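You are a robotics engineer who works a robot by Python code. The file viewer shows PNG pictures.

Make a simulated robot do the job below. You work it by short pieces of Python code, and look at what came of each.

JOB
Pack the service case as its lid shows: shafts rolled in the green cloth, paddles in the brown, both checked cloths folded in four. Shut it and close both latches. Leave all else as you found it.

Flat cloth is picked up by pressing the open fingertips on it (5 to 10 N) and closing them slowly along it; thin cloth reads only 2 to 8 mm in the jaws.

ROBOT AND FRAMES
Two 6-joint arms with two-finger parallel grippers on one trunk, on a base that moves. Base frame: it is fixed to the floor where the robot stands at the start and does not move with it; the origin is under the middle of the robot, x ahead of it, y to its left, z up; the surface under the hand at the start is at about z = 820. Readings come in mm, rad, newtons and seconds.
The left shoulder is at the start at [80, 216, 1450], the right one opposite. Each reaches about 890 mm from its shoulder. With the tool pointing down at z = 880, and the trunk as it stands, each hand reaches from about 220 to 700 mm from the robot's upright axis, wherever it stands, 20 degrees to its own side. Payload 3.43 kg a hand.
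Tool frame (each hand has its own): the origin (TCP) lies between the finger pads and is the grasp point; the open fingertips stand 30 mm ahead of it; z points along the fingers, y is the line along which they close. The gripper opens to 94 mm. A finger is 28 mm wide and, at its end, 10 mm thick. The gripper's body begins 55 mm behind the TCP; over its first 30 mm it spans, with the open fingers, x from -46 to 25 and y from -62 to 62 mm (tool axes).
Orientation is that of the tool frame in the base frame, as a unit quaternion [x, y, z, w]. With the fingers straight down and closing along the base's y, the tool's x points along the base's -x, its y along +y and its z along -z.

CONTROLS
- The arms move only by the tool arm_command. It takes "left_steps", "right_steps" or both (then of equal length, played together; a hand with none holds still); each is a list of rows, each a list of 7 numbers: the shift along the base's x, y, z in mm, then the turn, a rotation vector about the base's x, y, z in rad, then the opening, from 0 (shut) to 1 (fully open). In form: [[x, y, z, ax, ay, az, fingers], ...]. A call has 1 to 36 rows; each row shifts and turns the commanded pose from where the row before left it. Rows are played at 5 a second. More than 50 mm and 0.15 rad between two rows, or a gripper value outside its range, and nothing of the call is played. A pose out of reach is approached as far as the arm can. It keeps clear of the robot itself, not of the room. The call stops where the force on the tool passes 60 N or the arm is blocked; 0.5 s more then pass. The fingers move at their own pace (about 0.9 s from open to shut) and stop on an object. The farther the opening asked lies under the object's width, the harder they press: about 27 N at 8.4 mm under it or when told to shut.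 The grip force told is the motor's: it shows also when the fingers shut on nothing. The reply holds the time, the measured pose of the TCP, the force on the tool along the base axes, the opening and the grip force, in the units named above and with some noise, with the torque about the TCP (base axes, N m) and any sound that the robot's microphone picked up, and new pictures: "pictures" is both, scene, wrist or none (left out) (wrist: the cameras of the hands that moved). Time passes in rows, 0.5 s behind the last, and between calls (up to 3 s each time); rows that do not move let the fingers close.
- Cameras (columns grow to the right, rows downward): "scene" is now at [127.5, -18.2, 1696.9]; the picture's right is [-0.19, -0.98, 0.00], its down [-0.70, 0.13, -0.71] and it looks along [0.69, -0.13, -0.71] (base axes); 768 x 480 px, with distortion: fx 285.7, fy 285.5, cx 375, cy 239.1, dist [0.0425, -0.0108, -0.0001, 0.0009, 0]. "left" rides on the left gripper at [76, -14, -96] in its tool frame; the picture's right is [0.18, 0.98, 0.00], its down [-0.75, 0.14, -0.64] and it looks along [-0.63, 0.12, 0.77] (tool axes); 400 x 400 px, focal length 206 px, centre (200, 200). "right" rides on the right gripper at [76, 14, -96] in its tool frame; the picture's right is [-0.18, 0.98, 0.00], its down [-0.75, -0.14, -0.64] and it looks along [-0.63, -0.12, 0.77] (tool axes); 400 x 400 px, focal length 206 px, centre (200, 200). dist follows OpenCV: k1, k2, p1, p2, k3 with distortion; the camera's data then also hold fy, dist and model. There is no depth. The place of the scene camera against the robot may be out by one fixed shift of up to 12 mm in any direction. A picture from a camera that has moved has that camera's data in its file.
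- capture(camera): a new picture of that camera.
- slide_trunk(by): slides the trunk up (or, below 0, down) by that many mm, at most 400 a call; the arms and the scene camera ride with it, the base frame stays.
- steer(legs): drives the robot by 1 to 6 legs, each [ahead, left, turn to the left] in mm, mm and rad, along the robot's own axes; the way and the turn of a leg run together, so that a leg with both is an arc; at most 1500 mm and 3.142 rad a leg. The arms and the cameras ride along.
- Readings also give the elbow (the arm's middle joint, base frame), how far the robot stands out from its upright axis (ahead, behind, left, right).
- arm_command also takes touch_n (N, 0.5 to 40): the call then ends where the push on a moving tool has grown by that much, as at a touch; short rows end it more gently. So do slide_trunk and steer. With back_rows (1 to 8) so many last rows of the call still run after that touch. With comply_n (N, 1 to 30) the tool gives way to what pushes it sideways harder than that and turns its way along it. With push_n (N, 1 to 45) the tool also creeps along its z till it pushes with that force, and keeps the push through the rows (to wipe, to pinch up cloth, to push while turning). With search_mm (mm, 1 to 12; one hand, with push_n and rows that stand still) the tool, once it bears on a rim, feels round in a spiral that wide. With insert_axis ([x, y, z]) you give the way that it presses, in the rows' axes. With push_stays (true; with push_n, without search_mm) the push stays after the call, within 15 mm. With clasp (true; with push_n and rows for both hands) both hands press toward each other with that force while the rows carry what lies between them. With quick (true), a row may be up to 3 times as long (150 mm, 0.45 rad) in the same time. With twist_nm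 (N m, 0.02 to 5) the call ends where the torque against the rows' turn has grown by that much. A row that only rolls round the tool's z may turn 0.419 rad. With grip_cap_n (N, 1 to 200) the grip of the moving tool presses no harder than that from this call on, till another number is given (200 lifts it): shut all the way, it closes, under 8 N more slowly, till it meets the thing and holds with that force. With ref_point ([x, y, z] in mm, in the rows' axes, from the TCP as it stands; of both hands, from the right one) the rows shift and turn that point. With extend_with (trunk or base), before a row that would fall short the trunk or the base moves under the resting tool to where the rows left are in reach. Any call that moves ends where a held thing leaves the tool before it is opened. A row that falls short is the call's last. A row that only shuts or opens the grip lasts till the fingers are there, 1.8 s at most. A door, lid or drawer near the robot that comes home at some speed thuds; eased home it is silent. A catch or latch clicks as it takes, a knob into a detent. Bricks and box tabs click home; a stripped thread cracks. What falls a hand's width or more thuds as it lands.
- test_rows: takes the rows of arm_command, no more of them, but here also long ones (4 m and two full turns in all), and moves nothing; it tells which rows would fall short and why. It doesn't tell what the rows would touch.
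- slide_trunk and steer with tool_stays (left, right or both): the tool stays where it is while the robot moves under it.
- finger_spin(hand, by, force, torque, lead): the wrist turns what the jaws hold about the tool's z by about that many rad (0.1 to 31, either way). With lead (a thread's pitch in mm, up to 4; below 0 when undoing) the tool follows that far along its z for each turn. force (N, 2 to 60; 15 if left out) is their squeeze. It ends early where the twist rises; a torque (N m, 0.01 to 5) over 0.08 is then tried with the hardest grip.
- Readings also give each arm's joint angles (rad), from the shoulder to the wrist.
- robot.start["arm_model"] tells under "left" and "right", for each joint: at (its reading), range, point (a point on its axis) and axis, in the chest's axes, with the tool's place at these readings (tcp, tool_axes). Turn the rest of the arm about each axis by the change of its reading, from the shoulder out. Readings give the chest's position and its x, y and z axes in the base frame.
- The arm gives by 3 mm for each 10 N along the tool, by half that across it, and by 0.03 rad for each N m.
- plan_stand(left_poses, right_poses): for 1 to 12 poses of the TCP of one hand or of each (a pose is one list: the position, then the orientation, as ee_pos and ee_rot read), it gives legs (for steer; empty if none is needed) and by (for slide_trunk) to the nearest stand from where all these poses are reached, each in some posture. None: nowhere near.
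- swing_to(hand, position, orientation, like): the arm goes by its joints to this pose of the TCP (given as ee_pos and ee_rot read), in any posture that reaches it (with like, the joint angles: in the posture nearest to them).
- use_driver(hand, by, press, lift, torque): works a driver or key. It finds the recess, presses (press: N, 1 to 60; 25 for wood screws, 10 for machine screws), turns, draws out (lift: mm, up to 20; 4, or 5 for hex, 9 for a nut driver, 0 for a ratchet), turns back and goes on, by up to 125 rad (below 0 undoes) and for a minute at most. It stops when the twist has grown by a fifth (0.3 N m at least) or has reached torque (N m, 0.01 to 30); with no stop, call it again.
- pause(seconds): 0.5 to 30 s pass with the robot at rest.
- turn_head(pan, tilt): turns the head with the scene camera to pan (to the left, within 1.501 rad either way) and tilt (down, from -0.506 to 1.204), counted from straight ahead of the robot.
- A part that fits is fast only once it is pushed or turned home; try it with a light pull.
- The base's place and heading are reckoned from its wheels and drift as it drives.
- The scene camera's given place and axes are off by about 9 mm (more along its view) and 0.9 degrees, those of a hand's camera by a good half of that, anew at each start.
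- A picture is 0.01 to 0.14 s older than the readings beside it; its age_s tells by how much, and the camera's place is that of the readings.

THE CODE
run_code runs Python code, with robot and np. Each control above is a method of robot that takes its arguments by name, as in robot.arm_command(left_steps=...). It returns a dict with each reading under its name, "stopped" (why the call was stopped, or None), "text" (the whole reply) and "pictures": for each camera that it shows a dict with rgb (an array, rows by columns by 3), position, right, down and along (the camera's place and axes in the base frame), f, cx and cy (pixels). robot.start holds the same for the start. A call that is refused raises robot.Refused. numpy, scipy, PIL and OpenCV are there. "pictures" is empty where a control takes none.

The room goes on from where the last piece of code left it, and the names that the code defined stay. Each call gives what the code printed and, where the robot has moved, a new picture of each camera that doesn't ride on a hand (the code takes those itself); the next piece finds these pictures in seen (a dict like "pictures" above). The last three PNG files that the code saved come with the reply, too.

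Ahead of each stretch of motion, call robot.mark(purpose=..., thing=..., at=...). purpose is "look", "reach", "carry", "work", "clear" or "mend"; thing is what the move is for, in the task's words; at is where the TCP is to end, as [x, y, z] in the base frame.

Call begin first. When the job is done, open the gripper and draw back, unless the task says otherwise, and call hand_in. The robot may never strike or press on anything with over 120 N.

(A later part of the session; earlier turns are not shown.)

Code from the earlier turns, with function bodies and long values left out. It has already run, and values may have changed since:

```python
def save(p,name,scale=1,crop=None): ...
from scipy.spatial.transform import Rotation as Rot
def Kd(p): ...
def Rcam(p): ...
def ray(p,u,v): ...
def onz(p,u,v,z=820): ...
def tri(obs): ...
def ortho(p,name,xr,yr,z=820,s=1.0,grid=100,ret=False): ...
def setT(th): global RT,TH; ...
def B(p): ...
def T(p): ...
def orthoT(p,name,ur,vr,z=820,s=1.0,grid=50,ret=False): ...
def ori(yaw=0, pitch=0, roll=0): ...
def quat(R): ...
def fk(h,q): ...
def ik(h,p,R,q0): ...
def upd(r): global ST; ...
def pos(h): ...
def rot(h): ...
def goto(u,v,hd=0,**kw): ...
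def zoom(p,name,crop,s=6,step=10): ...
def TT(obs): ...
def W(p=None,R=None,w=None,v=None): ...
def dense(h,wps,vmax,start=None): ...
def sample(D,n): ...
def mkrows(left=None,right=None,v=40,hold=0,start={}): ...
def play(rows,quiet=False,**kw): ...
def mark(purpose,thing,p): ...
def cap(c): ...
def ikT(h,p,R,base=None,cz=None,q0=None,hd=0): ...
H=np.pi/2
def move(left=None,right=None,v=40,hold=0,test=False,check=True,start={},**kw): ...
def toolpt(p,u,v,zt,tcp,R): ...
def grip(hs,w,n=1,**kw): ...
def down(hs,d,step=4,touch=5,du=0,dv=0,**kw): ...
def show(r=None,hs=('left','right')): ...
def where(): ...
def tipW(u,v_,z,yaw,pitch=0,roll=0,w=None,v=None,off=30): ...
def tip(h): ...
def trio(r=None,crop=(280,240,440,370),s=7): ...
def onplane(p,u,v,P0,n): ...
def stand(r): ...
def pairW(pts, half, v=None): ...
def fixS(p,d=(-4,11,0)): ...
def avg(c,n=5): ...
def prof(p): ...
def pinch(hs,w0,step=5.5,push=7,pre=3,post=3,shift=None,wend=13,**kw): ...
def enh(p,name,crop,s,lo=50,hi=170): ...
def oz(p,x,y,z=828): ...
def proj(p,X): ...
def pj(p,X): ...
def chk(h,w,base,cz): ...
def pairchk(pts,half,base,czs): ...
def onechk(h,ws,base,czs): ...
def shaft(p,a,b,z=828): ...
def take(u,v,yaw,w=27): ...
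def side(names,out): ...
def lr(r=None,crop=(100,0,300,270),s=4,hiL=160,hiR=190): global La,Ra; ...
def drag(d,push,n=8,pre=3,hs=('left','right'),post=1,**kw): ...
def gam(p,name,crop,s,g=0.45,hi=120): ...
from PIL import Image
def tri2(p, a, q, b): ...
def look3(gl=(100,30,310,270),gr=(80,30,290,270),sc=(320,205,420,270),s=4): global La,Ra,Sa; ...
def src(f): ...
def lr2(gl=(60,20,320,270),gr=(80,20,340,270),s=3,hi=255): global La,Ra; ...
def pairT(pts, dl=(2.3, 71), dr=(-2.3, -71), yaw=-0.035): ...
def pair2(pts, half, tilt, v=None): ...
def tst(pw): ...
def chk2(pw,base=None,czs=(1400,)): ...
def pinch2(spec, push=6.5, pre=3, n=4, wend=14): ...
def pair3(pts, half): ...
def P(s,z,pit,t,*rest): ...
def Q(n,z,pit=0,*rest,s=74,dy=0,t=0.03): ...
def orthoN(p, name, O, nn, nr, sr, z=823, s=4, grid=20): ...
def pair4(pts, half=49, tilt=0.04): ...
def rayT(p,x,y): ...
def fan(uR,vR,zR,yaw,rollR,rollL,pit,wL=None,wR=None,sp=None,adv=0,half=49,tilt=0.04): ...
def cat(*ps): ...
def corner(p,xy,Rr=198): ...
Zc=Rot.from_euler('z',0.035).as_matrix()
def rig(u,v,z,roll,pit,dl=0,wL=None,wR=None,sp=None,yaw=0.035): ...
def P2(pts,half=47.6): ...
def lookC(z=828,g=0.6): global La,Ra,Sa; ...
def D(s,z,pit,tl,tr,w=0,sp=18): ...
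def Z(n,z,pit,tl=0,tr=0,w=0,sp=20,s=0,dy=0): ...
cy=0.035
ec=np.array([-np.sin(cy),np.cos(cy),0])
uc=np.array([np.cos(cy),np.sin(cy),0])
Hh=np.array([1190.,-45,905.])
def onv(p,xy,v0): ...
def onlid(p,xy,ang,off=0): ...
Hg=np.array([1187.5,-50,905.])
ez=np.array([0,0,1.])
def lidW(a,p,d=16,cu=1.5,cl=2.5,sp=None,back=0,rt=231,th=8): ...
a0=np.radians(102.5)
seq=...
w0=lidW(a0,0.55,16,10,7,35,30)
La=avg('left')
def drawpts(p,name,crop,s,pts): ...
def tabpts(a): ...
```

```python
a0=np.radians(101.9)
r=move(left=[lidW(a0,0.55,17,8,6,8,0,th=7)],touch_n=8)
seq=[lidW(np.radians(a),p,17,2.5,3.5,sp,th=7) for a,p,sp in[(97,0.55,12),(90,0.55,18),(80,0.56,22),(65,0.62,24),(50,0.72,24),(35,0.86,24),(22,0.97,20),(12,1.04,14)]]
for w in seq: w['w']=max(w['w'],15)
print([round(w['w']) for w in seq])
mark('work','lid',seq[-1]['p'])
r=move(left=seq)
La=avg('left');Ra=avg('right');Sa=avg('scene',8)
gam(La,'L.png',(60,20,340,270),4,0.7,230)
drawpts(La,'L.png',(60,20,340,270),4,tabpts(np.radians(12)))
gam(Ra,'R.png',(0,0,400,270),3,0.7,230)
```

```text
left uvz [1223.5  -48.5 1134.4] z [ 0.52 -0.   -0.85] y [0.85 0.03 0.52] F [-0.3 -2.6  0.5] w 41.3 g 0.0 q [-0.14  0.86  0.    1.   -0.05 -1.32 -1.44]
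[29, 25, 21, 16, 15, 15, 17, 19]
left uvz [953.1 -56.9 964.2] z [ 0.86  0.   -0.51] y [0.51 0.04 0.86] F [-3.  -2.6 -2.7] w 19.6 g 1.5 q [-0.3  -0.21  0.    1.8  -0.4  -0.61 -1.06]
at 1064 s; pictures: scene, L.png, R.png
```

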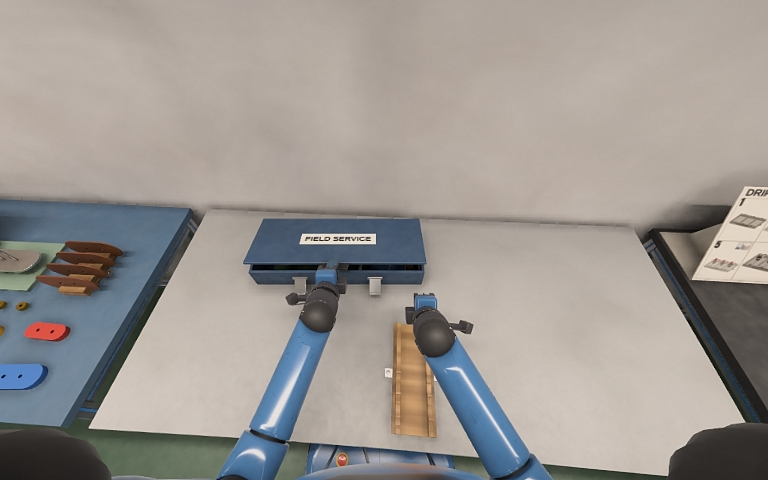

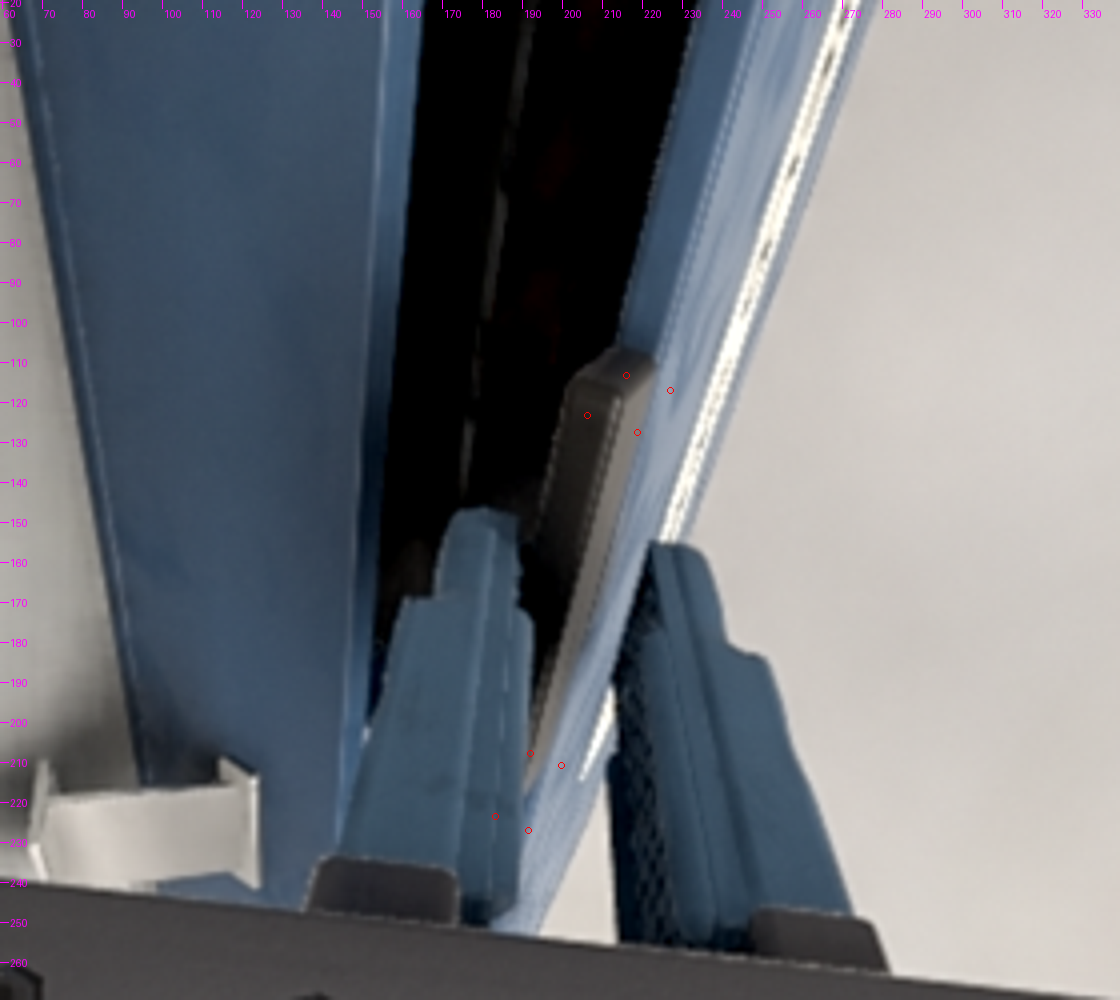

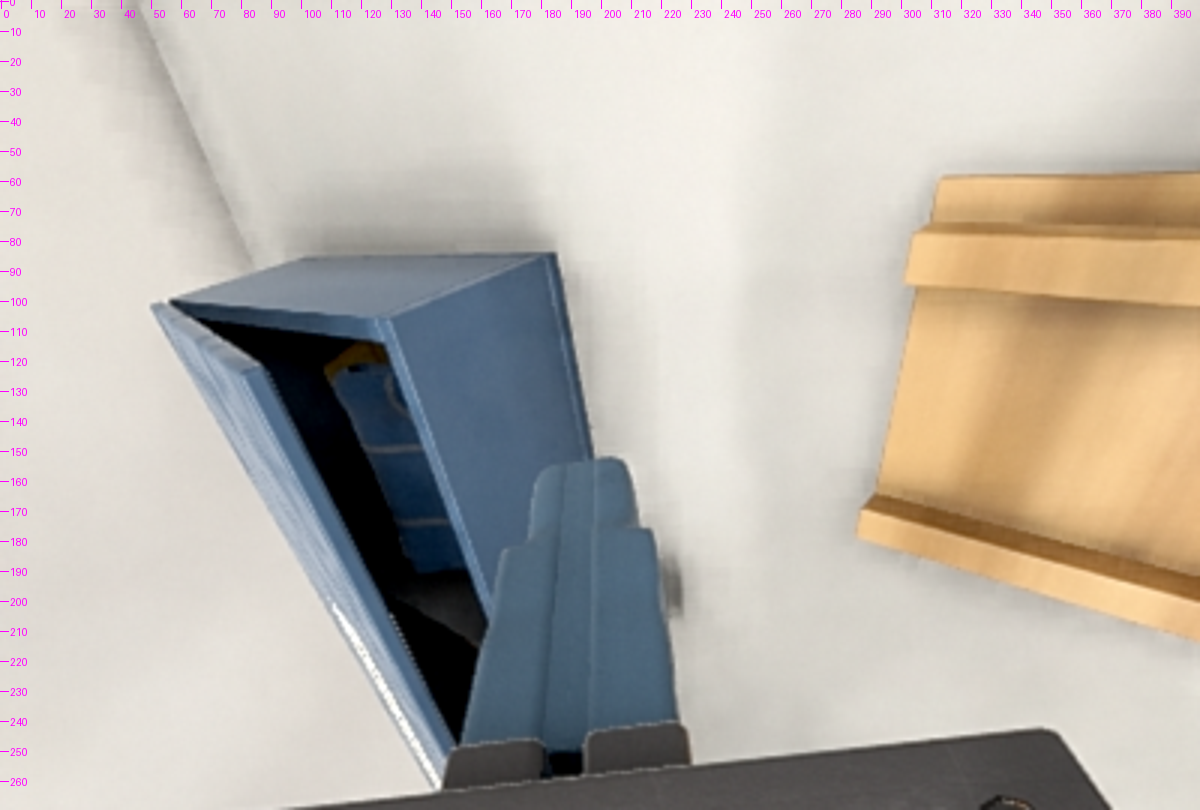

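```python
seq=[lidW(np.radians(5),1.06,17,4,2,8,th=7),lidW(np.radians(0),1.08,16,5,2.5,4,th=7)]
print([round(w['w']) for w in seq],np.round(seq[-1]['p']))
mark('work','lid',seq[-1]['p'])
r=move(left=seq,touch_n=12)
print(r['text'][-600:] if 'sound' in r['text'] or 'heard' in r['text'] else '')
La=avg('left');Ra=avg('right')
gam(La,'L.png',(40,20,340,270),4,0.7,230)
gam(Ra,'R.png',(20,60,240,270),4,0.7,230)
```

```text
[22, 25] [949. -57. 920.]
left uvz [949.2 -57.6 920.7] z [ 0.88 -0.01 -0.47] y [0.47 0.03 0.88] F [-1.5 -0.8 -3. ] w 22.8 g 1.3 q [-0.3  -0.21  0.    1.64 -0.58 -0.43 -0.87]
at 1067 s; pictures: scene, L.png, R.png
```

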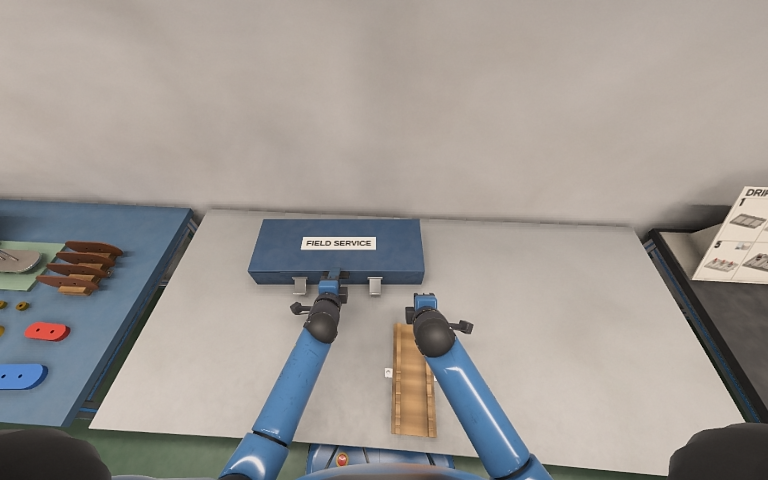

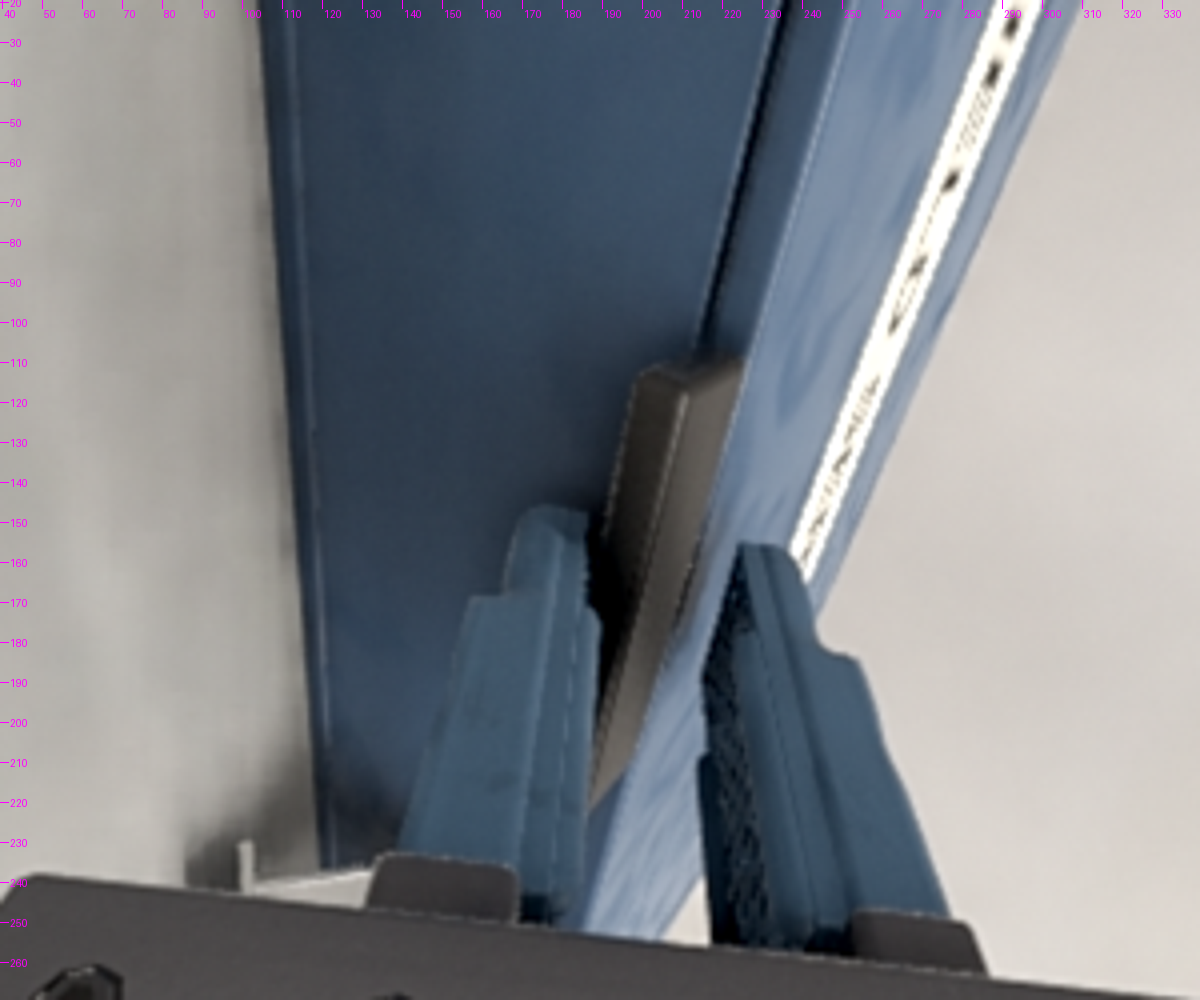

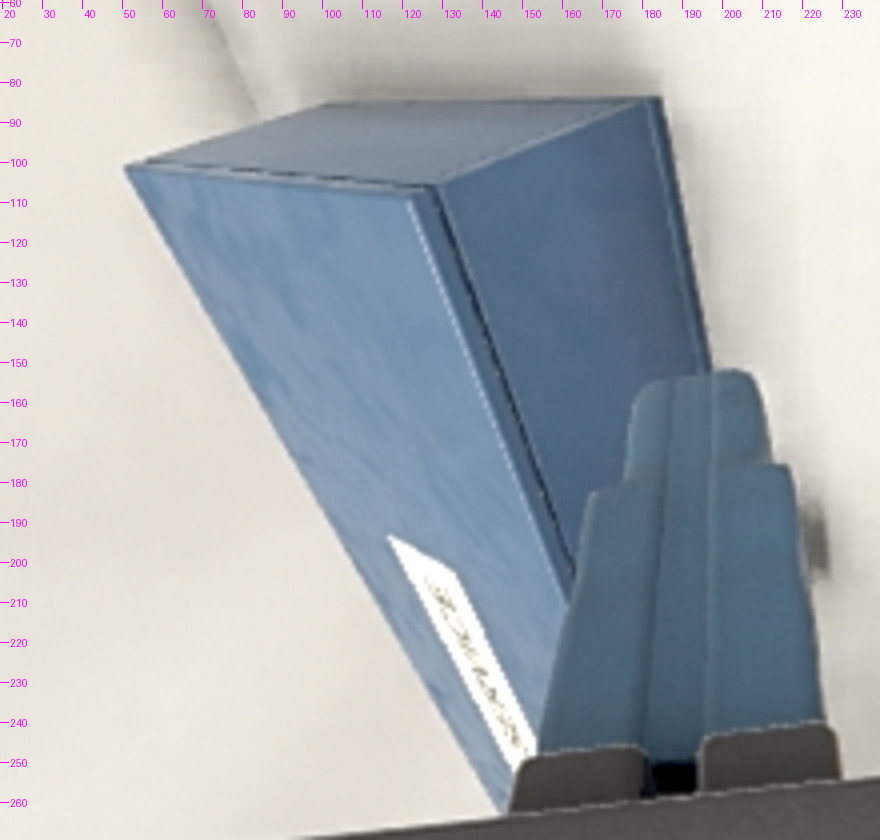

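```python
def lowW(h,u,v,z,p,w=94,sp=None,yaw=0.035):
    # pose whose LOWER finger's inner tip edge is at (u,v,z)
    ucy=np.array([np.cos(yaw),np.sin(yaw),0]); yt=ucy*np.cos(p)+ez*np.sin(p); c=np.array([u,v,z])+47*yt
    R=RT@Rot.from_euler('z',yaw).as_matrix()@(RT.T@ori(-H if h=='left' else H,p))
    return W(c-30*(RT.T@R)[:,2],R,w,sp)
pL=np.array(pos('left'));RL=rot('left');zl=(RT.T@RL)[:,2]
left=[W(pL-4*zl+[0,0,-3],RL,26,4),W(pL-38*zl+[0,0,-6],RL,32,14),lowW('left',905,72,862,1.02,94,35)]
right=[lowW('right',880,-255,895,0.9,60,14),lowW('right',910,-172,862,1.02,94,25)]
print(tst(dict(left=left,right=right)))
chk2(dict(left=left[-1:],right=right[-1:]),None,(1460,))
mark('reach','latches',left[-1]['p'])
r=move(left=left,right=right)
La=avg('left',8);Ra=avg('right',8);Sa=avg('scene',8)
gam(La,'L.png',(40,60,300,270),4,0.8,230);gam(Ra,'R.png',(100,60,360,270),4,0.8,230)
gam(Sa,'S.png',(240,205,440,325),6,0.8,220)
```

```text
Traceback (most recent call last):
  File "code303", line 9, in <module>
    print(tst(dict(left=left,right=right)))
          ~~~^^^^^^^^^^^^^^^^^^^^^^^^^^^^^
  File "code204", line 21, in tst
    return robot.test_rows(**rows)['text']
           ~~~~~~~~~~~~~~~^^^^^^^^
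Refused: give rows for one hand, or as many for the one as for the other
at 1067 s; pictures: none, as the robot has not moved
```

```python
print(tst(dict(left=left)),tst(dict(right=right)))
chk2(dict(left=left[-1:],right=right[-1:]),None,(1460,))
mark('reach','latches',left[-1]['p'])
r=move(left=left,right=right)
La=avg('left',8);Ra=avg('right',8);Sa=avg('scene',8)
gam(La,'L.png',(40,60,300,270),4,0.8,230);gam(Ra,'R.png',(100,60,360,270),4,0.8,230)
gam(Sa,'S.png',(240,205,440,325),6,0.8,220)
```

```text
every row is in reach every row is in reach
1460  0.0(1.76,-0.45,-2.01)  0.0(1.54,-0.87,-0.36)
left uvz [904.1  71.4 916.9] z [ 0.85  0.03 -0.52] y [0.52 0.02 0.85] F [ 1.2  1.3 -0.3] w 94.1 g 0.0 q [ 0.19 -0.32  0.    1.75  0.37 -0.45 -2.  ]
right uvz [ 909.7 -172.   917.5] z [ 0.85  0.03 -0.52] y [-0.52 -0.02 -0.85] F [0.5 1.6 0.5] w 94.1 g 0.0 q [-0.81 -0.08  0.    1.54 -0.94 -0.87 -0.36]
at 1070 s; pictures: scene, L.png, R.png, S.png
```

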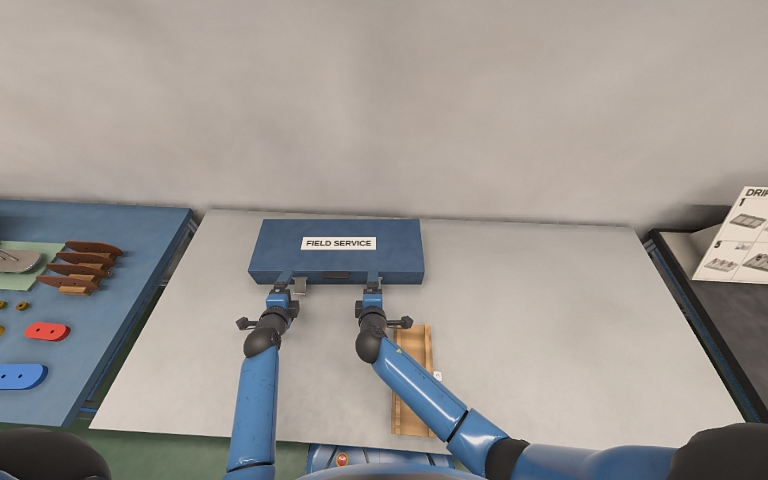

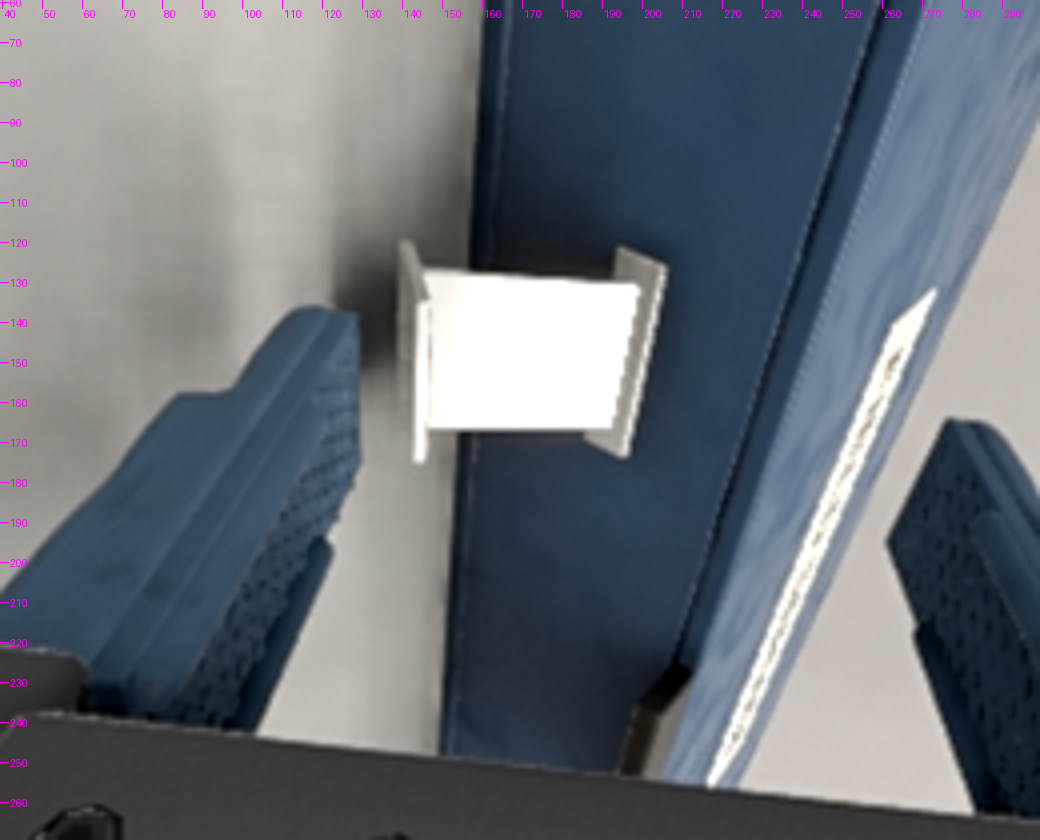

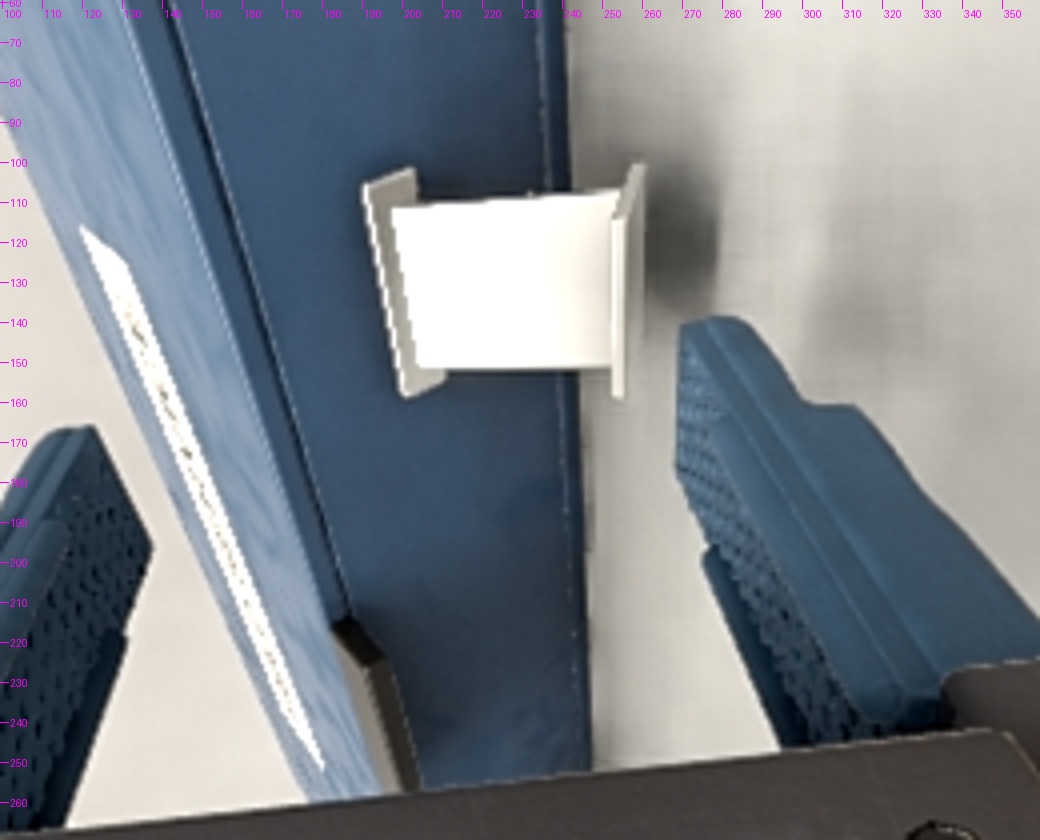

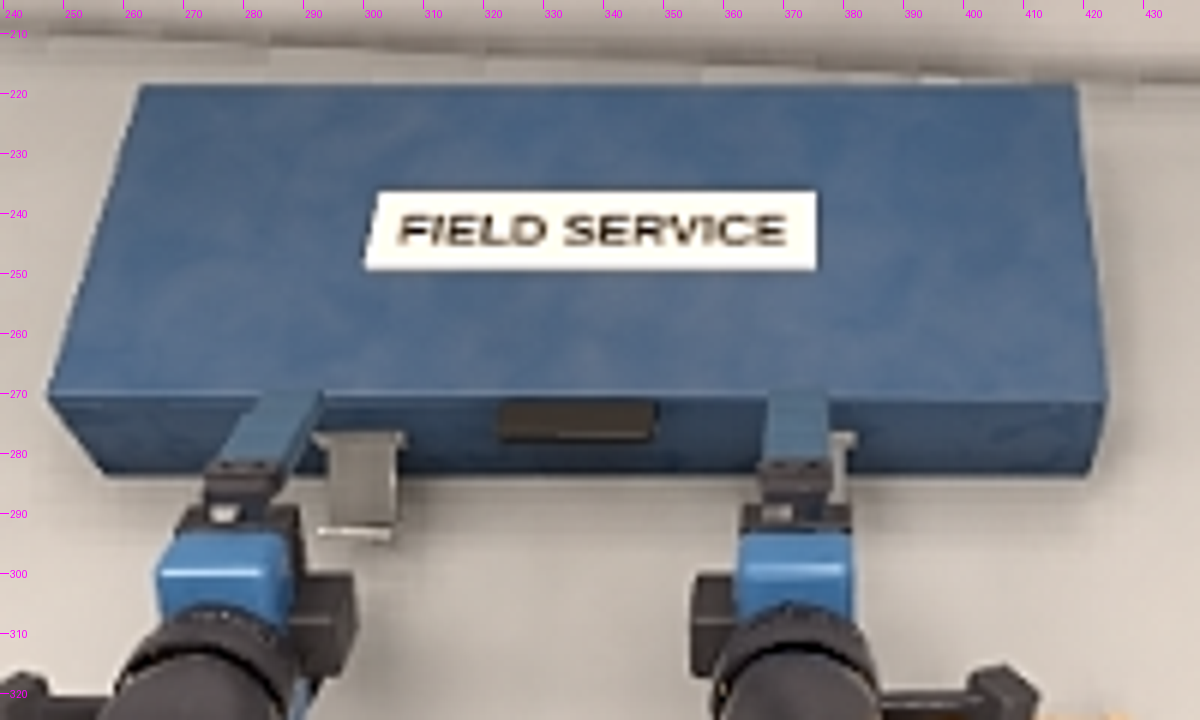

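```python
gam(La,'L.png',(130,110,215,185),9,1.3,255);gam(Ra,'R.png',(182,92,267,167),9,1.3,255);side(['L.png','R.png'],'LR.png')
print('wall foot L',oz(La,159.5,70,821),oz(La,150,245,821),' R',oz(Ra,241.5,70,821),oz(Ra,247.5,245,821))
def onplaneT(p,xy,X0,nrm):
    o,d=rayT(p,*xy); t=((np.array(X0)-o)@nrm)/(d@nrm); return o+t*d
WL=np.array(oz(La,156,150,821));WR=np.array(oz(Ra,243,150,821))
print('lid top edge',onplaneT(La,(266,70),WL,uc).round(1),onplaneT(Ra,(134,70),WR,uc).round(1),'gap',onplaneT(La,(256.5,70),WL,uc).round(1),onplaneT(Ra,(143.5,70),WR,uc).round(1))
for p,Wp,pts in((La,WL,[(194,121.5),(206,125.5),(196,173.5),(185.5,168.5)]),(Ra,WR,[(203,101.5),(190,106),(200.5,158.5),(210.5,154)])):
    print([onplaneT(p,xy,Wp-3*uc,uc).round(1) for xy in pts])
```

```text
wall foot L [975.3 116.9 821. ] [ 982.3 -126.5  821. ]  R [ 984.9 -211.7  821. ] [982.4  41.4 821. ]
lid top edge [975.5 137.3 911. ] [ 989.6 -232.2  911.3] gap [975.6 135.9 904.6] [ 989.6 -230.7  904.8]
[array([974.3,  87.1, 864.3]), array([974.2,  87.8, 876.7]), array([976. ,  38.1, 876.4]), array([976. ,  37.9, 863.4])]
[array([ 985.5, -198.1,  863.3]), array([ 985.5, -198.3,  876.3]), array([ 983.7, -148.9,  876.6]), array([ 983.7, -148.7,  864.6])]
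at 1070 s; pictures: LR.png
```

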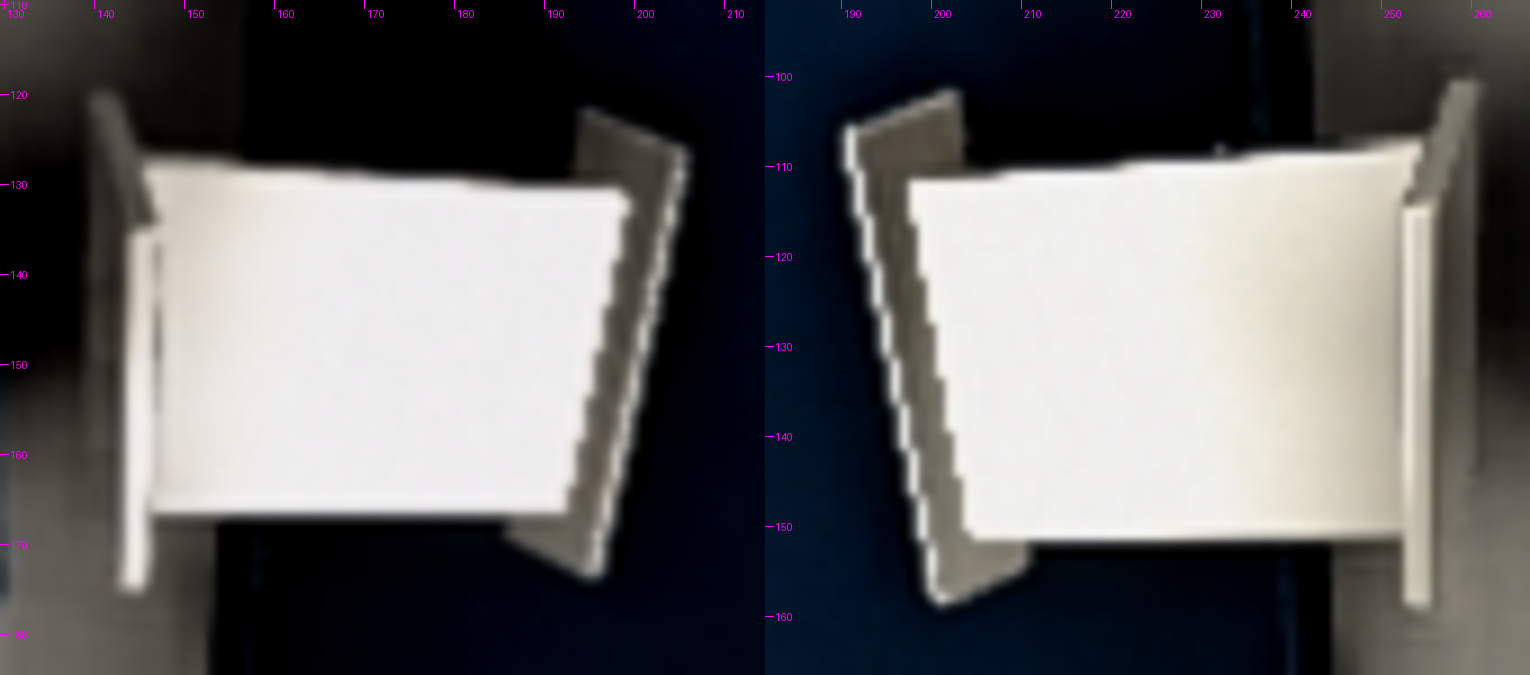

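```python
for p,Wp,vc,sg,pts in((La,WL,62.7,1,dict(root=(199,130.5),end=(145,127),hook=(145.5,135),lip=(140.5,119.5))),(Ra,WR,-173.5,-1,dict(root=(197.5,111.5),end=(254.5,107),hook=(254,114),lip=(259,100.5)))):
    X0=Wp+ec*((vc-Wp[1])/ec[1])
    for half in(20,):
        print({k:(lambda X:(round(float((X-X0)@uc),1),round(float(X[2]),1)))(onplaneT(p,xy,X0+sg*half*ec,ec)) for k,xy in pts.items()},X0.round(1))
for p,Wp,vc,sg,pts in((La,WL,62.7,-1,dict(root=(192.5,166.5),end=(146,166.5),hook=(144.3,175))),(Ra,WR,-173.5,1,dict(root=(204,151.5),end=(252.5,151.5),hook=(254,159)))):
    X0=Wp+ec*((vc-Wp[1])/ec[1])
    print({k:(lambda X:(round(float((X-X0)@uc),1),round(float(X[2]),1)))(onplaneT(p,xy,X0+sg*20*ec,ec)) for k,xy in pts.items()})
```

```text
{'root': (-6.1, 872.5), 'end': (-40.5, 842.0), 'hook': (-51.3, 852.6), 'lip': (-32.0, 829.0)} [978.1  62.7 821. ]
{'root': (-8.0, 872.9), 'end': (-44.6, 844.1), 'hook': (-55.3, 854.5), 'lip': (-36.3, 831.7)} [ 987.6 -173.5  821. ]
{'root': (-1.1, 870.0), 'end': (-35.8, 839.6), 'hook': (-47.3, 848.2)}
{'root': (-1.8, 870.7), 'end': (-38.5, 841.7), 'hook': (-49.2, 849.8)}
at 1070 s; pictures: none, as the robot has not moved
```

```python
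HL={'left':np.array([977.0,62.7,870.5])-3*uc,'right':np.array([985.8,-173.5,870.5])-3*uc}
def latW(h,phi,k=5,R_=47,w=0,sp=None,p=None):
    ph=np.radians(phi); d=-uc*np.cos(ph)+ez*np.sin(ph); kk=uc*np.sin(ph)+ez*np.cos(ph); c=HL[h]+R_*d+k*kk
    R=RT@Zc@(RT.T@ori(-H if h=='left' else H,-ph if p is None else p))
    return W(c-30*(RT.T@R)[:,2],R,w,sp)
both=lambda f:{h:f(h) for h in('left','right')}
pw=both(lambda h:[latW(h,-39,24,w=20)]+[latW(h,a) for a in(-39,-10,10,20,30)])
print(tst(pw));chk2(pw,None,(1460,))
pw=both(lambda h:[latW(h,-39,45,w=30,sp=14),latW(h,-39,22,w=20,sp=10)])
mark('reach','latches',pw['left'][-1]['p'])
r=move(**pw)
def latpts(h,phi):
    ph=np.radians(phi); d=-uc*np.cos(ph)+ez*np.sin(ph); kk=uc*np.sin(ph)+ez*np.cos(ph)
    return [HL[h]+a*d+b*kk+s*ec for a,b in((0,0),(47,0),(47,14),(47,-14)) for s in(19,-19)]
def lookL(phi,cl=(120,70,290,230),cr=(110,70,280,230),g=1.1):
    global La,Ra
    La=avg('left');Ra=avg('right')
    gam(La,'L.png',cl,5,g,255);drawpts(La,'L.png',cl,5,latpts('left',phi));gam(Ra,'R.png',cr,5,g,255);drawpts(Ra,'R.png',cr,5,latpts('right',phi));side(['L.png','R.png'],'LR.png')
lookL(-39)
```

```text
right hand would fall short: row 6 (row 6: the arm is stretched; short by 3.0 mm and 0.035 rad; the last pose is in reach with the trunk moved by -50.0 mm; with extend_with the robot looks for a place from which the rows are in reach)
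1460  0.0(1.73,-0.83,-1.72)  0.0(1.51,-1.01,-0.72) |  0.0(1.65,-0.79,-1.72)  0.0(1.42,-0.96,-0.71) |  0.0(1.61,-1.50,-1.65)  0.0(1.38,-1.48,-1.04) |  0.0(1.34,-1.83,-1.64)  0.0(1.08,-1.72,-1.12) |  0.0(1.13,-1.92,-1.63)  0.0(0.79,-1.75,-1.15) |  0.0(0.80,-1.94,-1.63)  6.8(0.22,-1.61,-1.22)
left uvz [905.   60.6 881.7] z [ 0.63  0.02 -0.78] y [0.78 0.03 0.63] F [-0.8  1.3  0.9] w 21.3 g 0.1 q [ 0.12 -0.22  0.    1.72  0.1  -0.83 -1.73]
right uvz [ 913.  -176.1  881.4] z [ 0.63  0.02 -0.78] y [-0.78 -0.03 -0.63] F [0.8 1.6 0.6] w 21.0 g 0.0 q [-0.7   0.01  0.    1.5  -0.5  -1.01 -0.71]
at 1072 s; pictures: scene, LR.png
```

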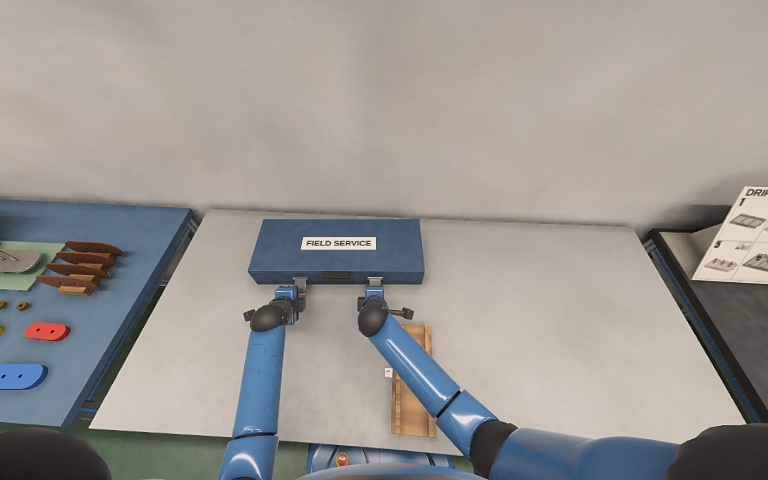

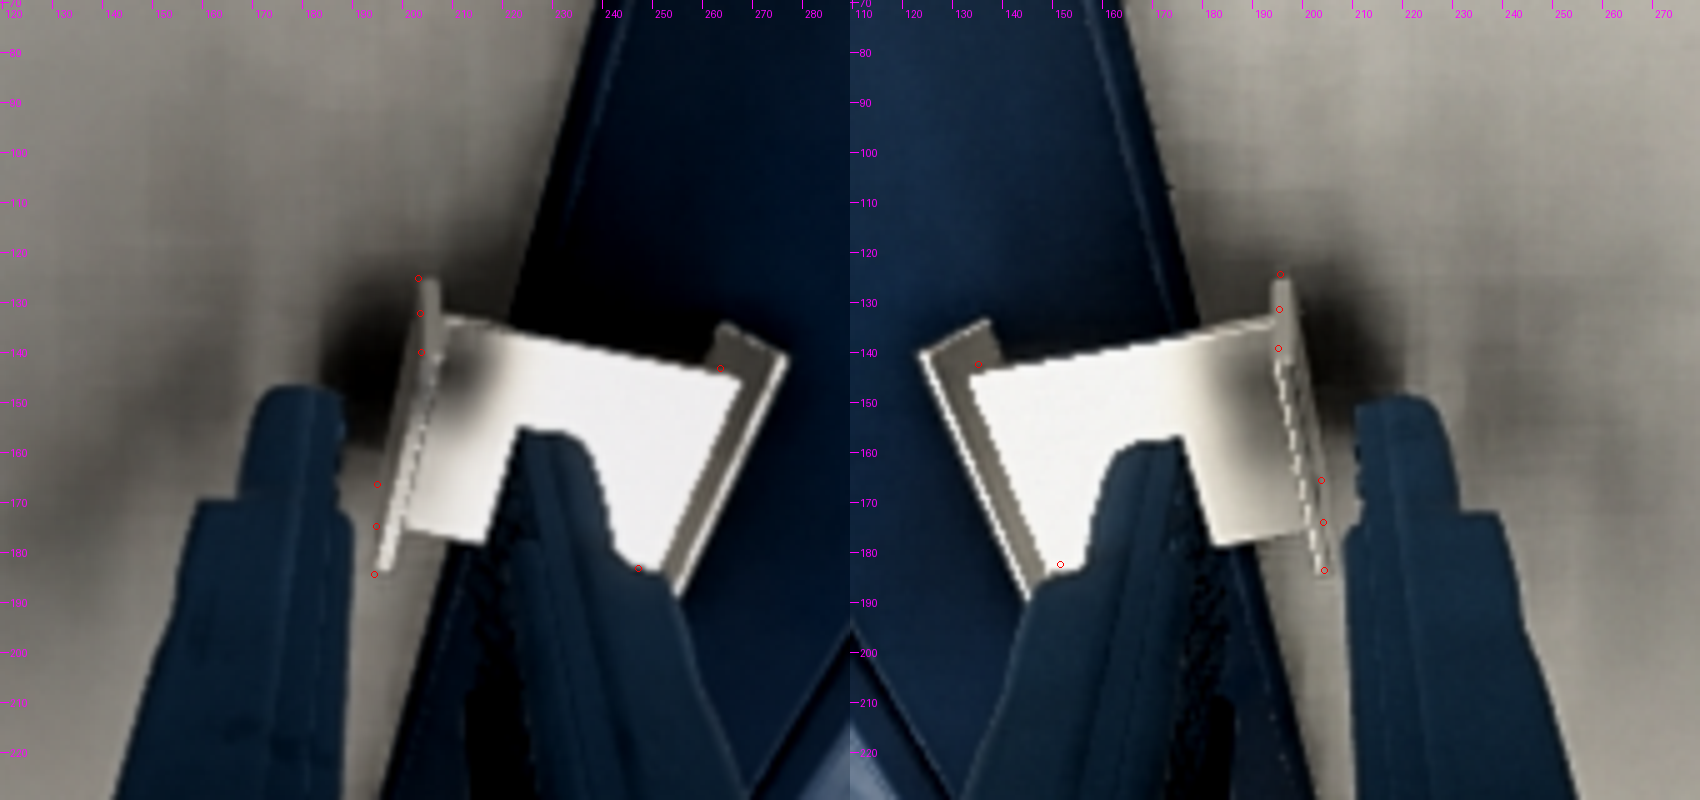

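```python
for f in (latW,latpts,lookL,lowW,tipW,move,grip,tst,both,show,ori):
    try: src(f)
    except Exception as e: print(f,e)
show()
lookL(-39)
```

```text
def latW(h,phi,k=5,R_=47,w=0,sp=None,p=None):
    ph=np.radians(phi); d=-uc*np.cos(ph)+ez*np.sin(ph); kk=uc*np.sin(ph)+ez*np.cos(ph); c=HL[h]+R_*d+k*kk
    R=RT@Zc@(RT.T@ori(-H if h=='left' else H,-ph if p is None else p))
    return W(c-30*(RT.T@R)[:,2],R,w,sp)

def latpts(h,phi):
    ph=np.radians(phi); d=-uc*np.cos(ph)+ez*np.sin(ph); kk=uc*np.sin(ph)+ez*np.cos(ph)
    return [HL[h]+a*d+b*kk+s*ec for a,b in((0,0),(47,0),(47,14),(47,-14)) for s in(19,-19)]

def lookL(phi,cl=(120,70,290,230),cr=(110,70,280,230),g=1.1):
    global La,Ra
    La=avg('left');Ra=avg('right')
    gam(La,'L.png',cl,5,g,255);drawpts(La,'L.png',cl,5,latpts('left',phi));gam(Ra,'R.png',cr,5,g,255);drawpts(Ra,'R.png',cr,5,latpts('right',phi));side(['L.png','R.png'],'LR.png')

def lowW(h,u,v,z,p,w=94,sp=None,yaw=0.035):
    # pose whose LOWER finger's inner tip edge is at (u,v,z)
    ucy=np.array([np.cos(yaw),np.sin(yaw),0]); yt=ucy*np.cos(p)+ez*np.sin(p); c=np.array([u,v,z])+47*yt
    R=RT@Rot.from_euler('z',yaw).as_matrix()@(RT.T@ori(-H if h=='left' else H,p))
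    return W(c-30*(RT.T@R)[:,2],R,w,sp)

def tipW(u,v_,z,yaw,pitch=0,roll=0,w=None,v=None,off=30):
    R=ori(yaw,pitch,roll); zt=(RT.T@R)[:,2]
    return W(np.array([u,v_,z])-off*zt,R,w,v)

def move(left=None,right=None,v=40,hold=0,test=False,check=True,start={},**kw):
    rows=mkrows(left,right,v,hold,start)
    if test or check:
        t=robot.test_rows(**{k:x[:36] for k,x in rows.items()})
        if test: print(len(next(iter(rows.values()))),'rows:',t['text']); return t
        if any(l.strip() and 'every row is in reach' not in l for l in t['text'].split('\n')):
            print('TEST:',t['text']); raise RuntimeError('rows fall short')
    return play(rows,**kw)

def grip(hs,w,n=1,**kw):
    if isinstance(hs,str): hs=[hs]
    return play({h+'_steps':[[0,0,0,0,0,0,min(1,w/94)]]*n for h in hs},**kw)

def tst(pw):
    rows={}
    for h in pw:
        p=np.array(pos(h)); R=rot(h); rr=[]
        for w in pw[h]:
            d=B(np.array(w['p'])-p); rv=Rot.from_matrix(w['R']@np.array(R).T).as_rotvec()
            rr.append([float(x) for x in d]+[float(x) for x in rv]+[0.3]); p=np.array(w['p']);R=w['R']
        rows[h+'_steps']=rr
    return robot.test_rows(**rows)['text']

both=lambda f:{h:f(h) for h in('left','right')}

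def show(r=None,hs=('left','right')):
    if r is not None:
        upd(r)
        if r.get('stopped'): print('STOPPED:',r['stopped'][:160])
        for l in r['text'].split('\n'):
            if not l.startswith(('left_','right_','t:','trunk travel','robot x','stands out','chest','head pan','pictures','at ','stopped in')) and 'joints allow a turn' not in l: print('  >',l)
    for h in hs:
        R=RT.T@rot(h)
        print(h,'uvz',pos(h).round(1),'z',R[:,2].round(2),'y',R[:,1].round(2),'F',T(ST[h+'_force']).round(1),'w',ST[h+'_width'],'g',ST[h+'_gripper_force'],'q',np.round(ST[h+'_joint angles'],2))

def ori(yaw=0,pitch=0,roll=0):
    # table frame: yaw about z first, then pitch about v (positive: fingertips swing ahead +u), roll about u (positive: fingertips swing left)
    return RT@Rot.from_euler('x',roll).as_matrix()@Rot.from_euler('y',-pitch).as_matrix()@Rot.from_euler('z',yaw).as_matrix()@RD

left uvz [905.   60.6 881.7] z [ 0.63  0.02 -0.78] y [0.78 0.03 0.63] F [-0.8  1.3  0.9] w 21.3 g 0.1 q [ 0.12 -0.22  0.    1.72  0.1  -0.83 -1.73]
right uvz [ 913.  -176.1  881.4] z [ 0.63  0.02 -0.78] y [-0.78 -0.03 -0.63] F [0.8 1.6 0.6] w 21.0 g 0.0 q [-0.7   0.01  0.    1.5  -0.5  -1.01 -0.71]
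at 1072 s; pictures: LR.png
```

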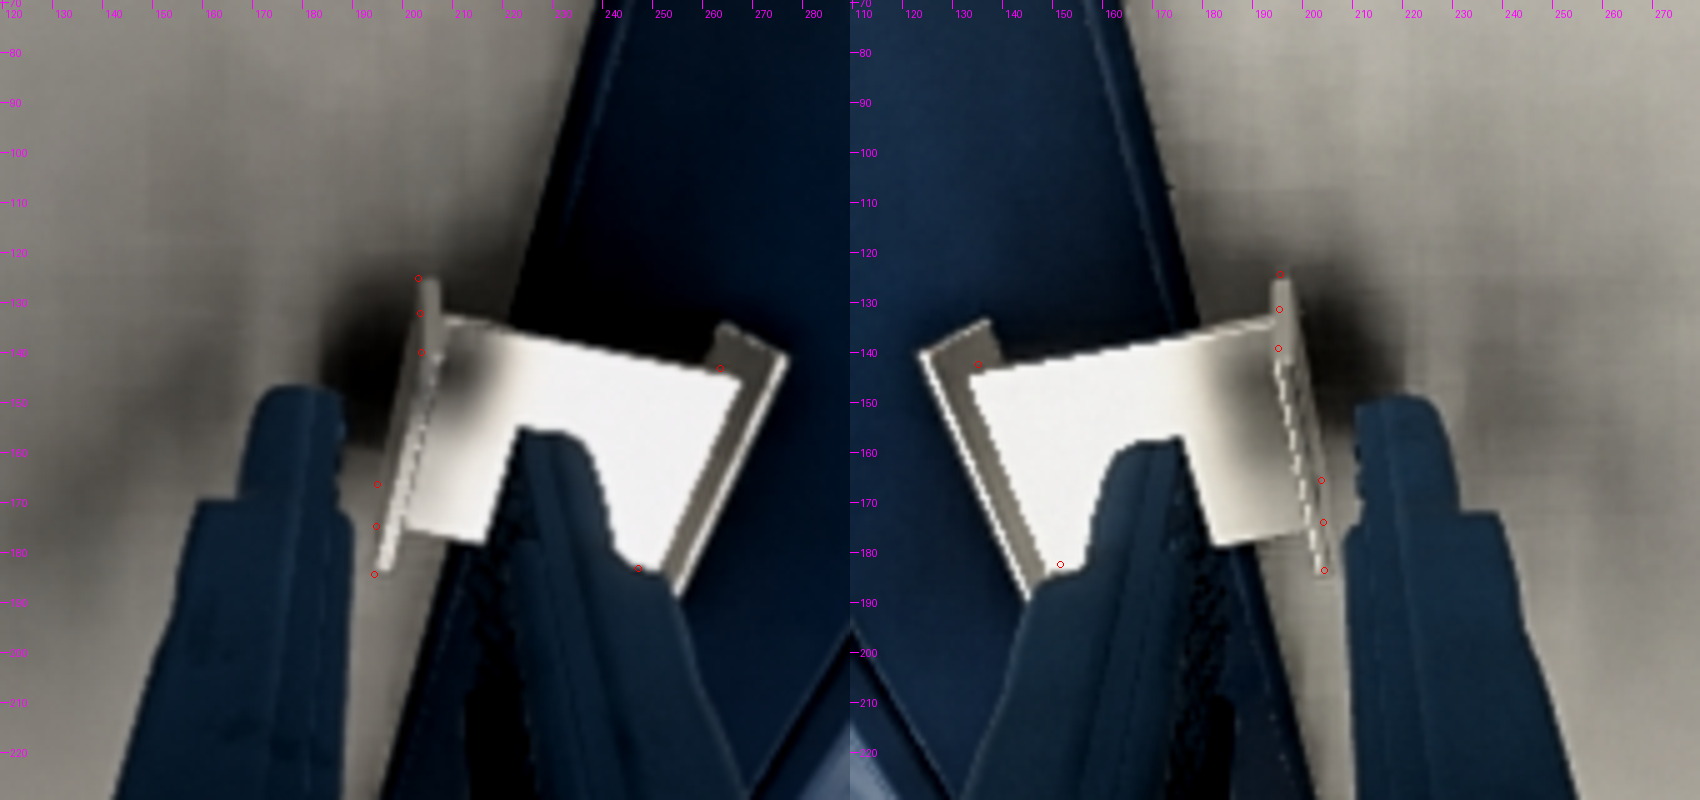

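```python
RR={'left':46.2,'right':47}
pw=both(lambda h:[latW(h,-39,5,R_=RR[h],w=20)])
tp=pw['left'][0]['p']
mark('reach','latches',tuple(tp))
r=move(**pw,v=8,touch_n=7)
show(r)
lookL(-39)
```

```text
left uvz [916.6  60.6 868. ] z [ 0.63  0.02 -0.78] y [0.78 0.03 0.63] F [ 1.7  0.2 -1.1] w 21.3 g 0.0 q [ 0.11 -0.18  0.    1.64  0.1  -0.79 -1.72]
right uvz [ 924.8 -175.5  868.3] z [ 0.63  0.03 -0.78] y [-0.78 -0.02 -0.63] F [-1.3 -0.4 -0.2] w 21.0 g 0.1 q [-0.67  0.04  0.    1.42 -0.5  -0.96 -0.71]
left uvz [916.6  60.6 868. ] z [ 0.63  0.02 -0.78] y [0.78 0.03 0.63] F [ 1.7  0.2 -1.1] w 21.3 g 0.0 q [ 0.11 -0.18  0.    1.64  0.1  -0.79 -1.72]
right uvz [ 924.8 -175.5  868.3] z [ 0.63  0.03 -0.78] y [-0.78 -0.02 -0.63] F [-1.3 -0.4 -0.2] w 21.0 g 0.1 q [-0.67  0.04  0.    1.42 -0.5  -0.96 -0.71]
at 1073 s; pictures: scene, LR.png
```

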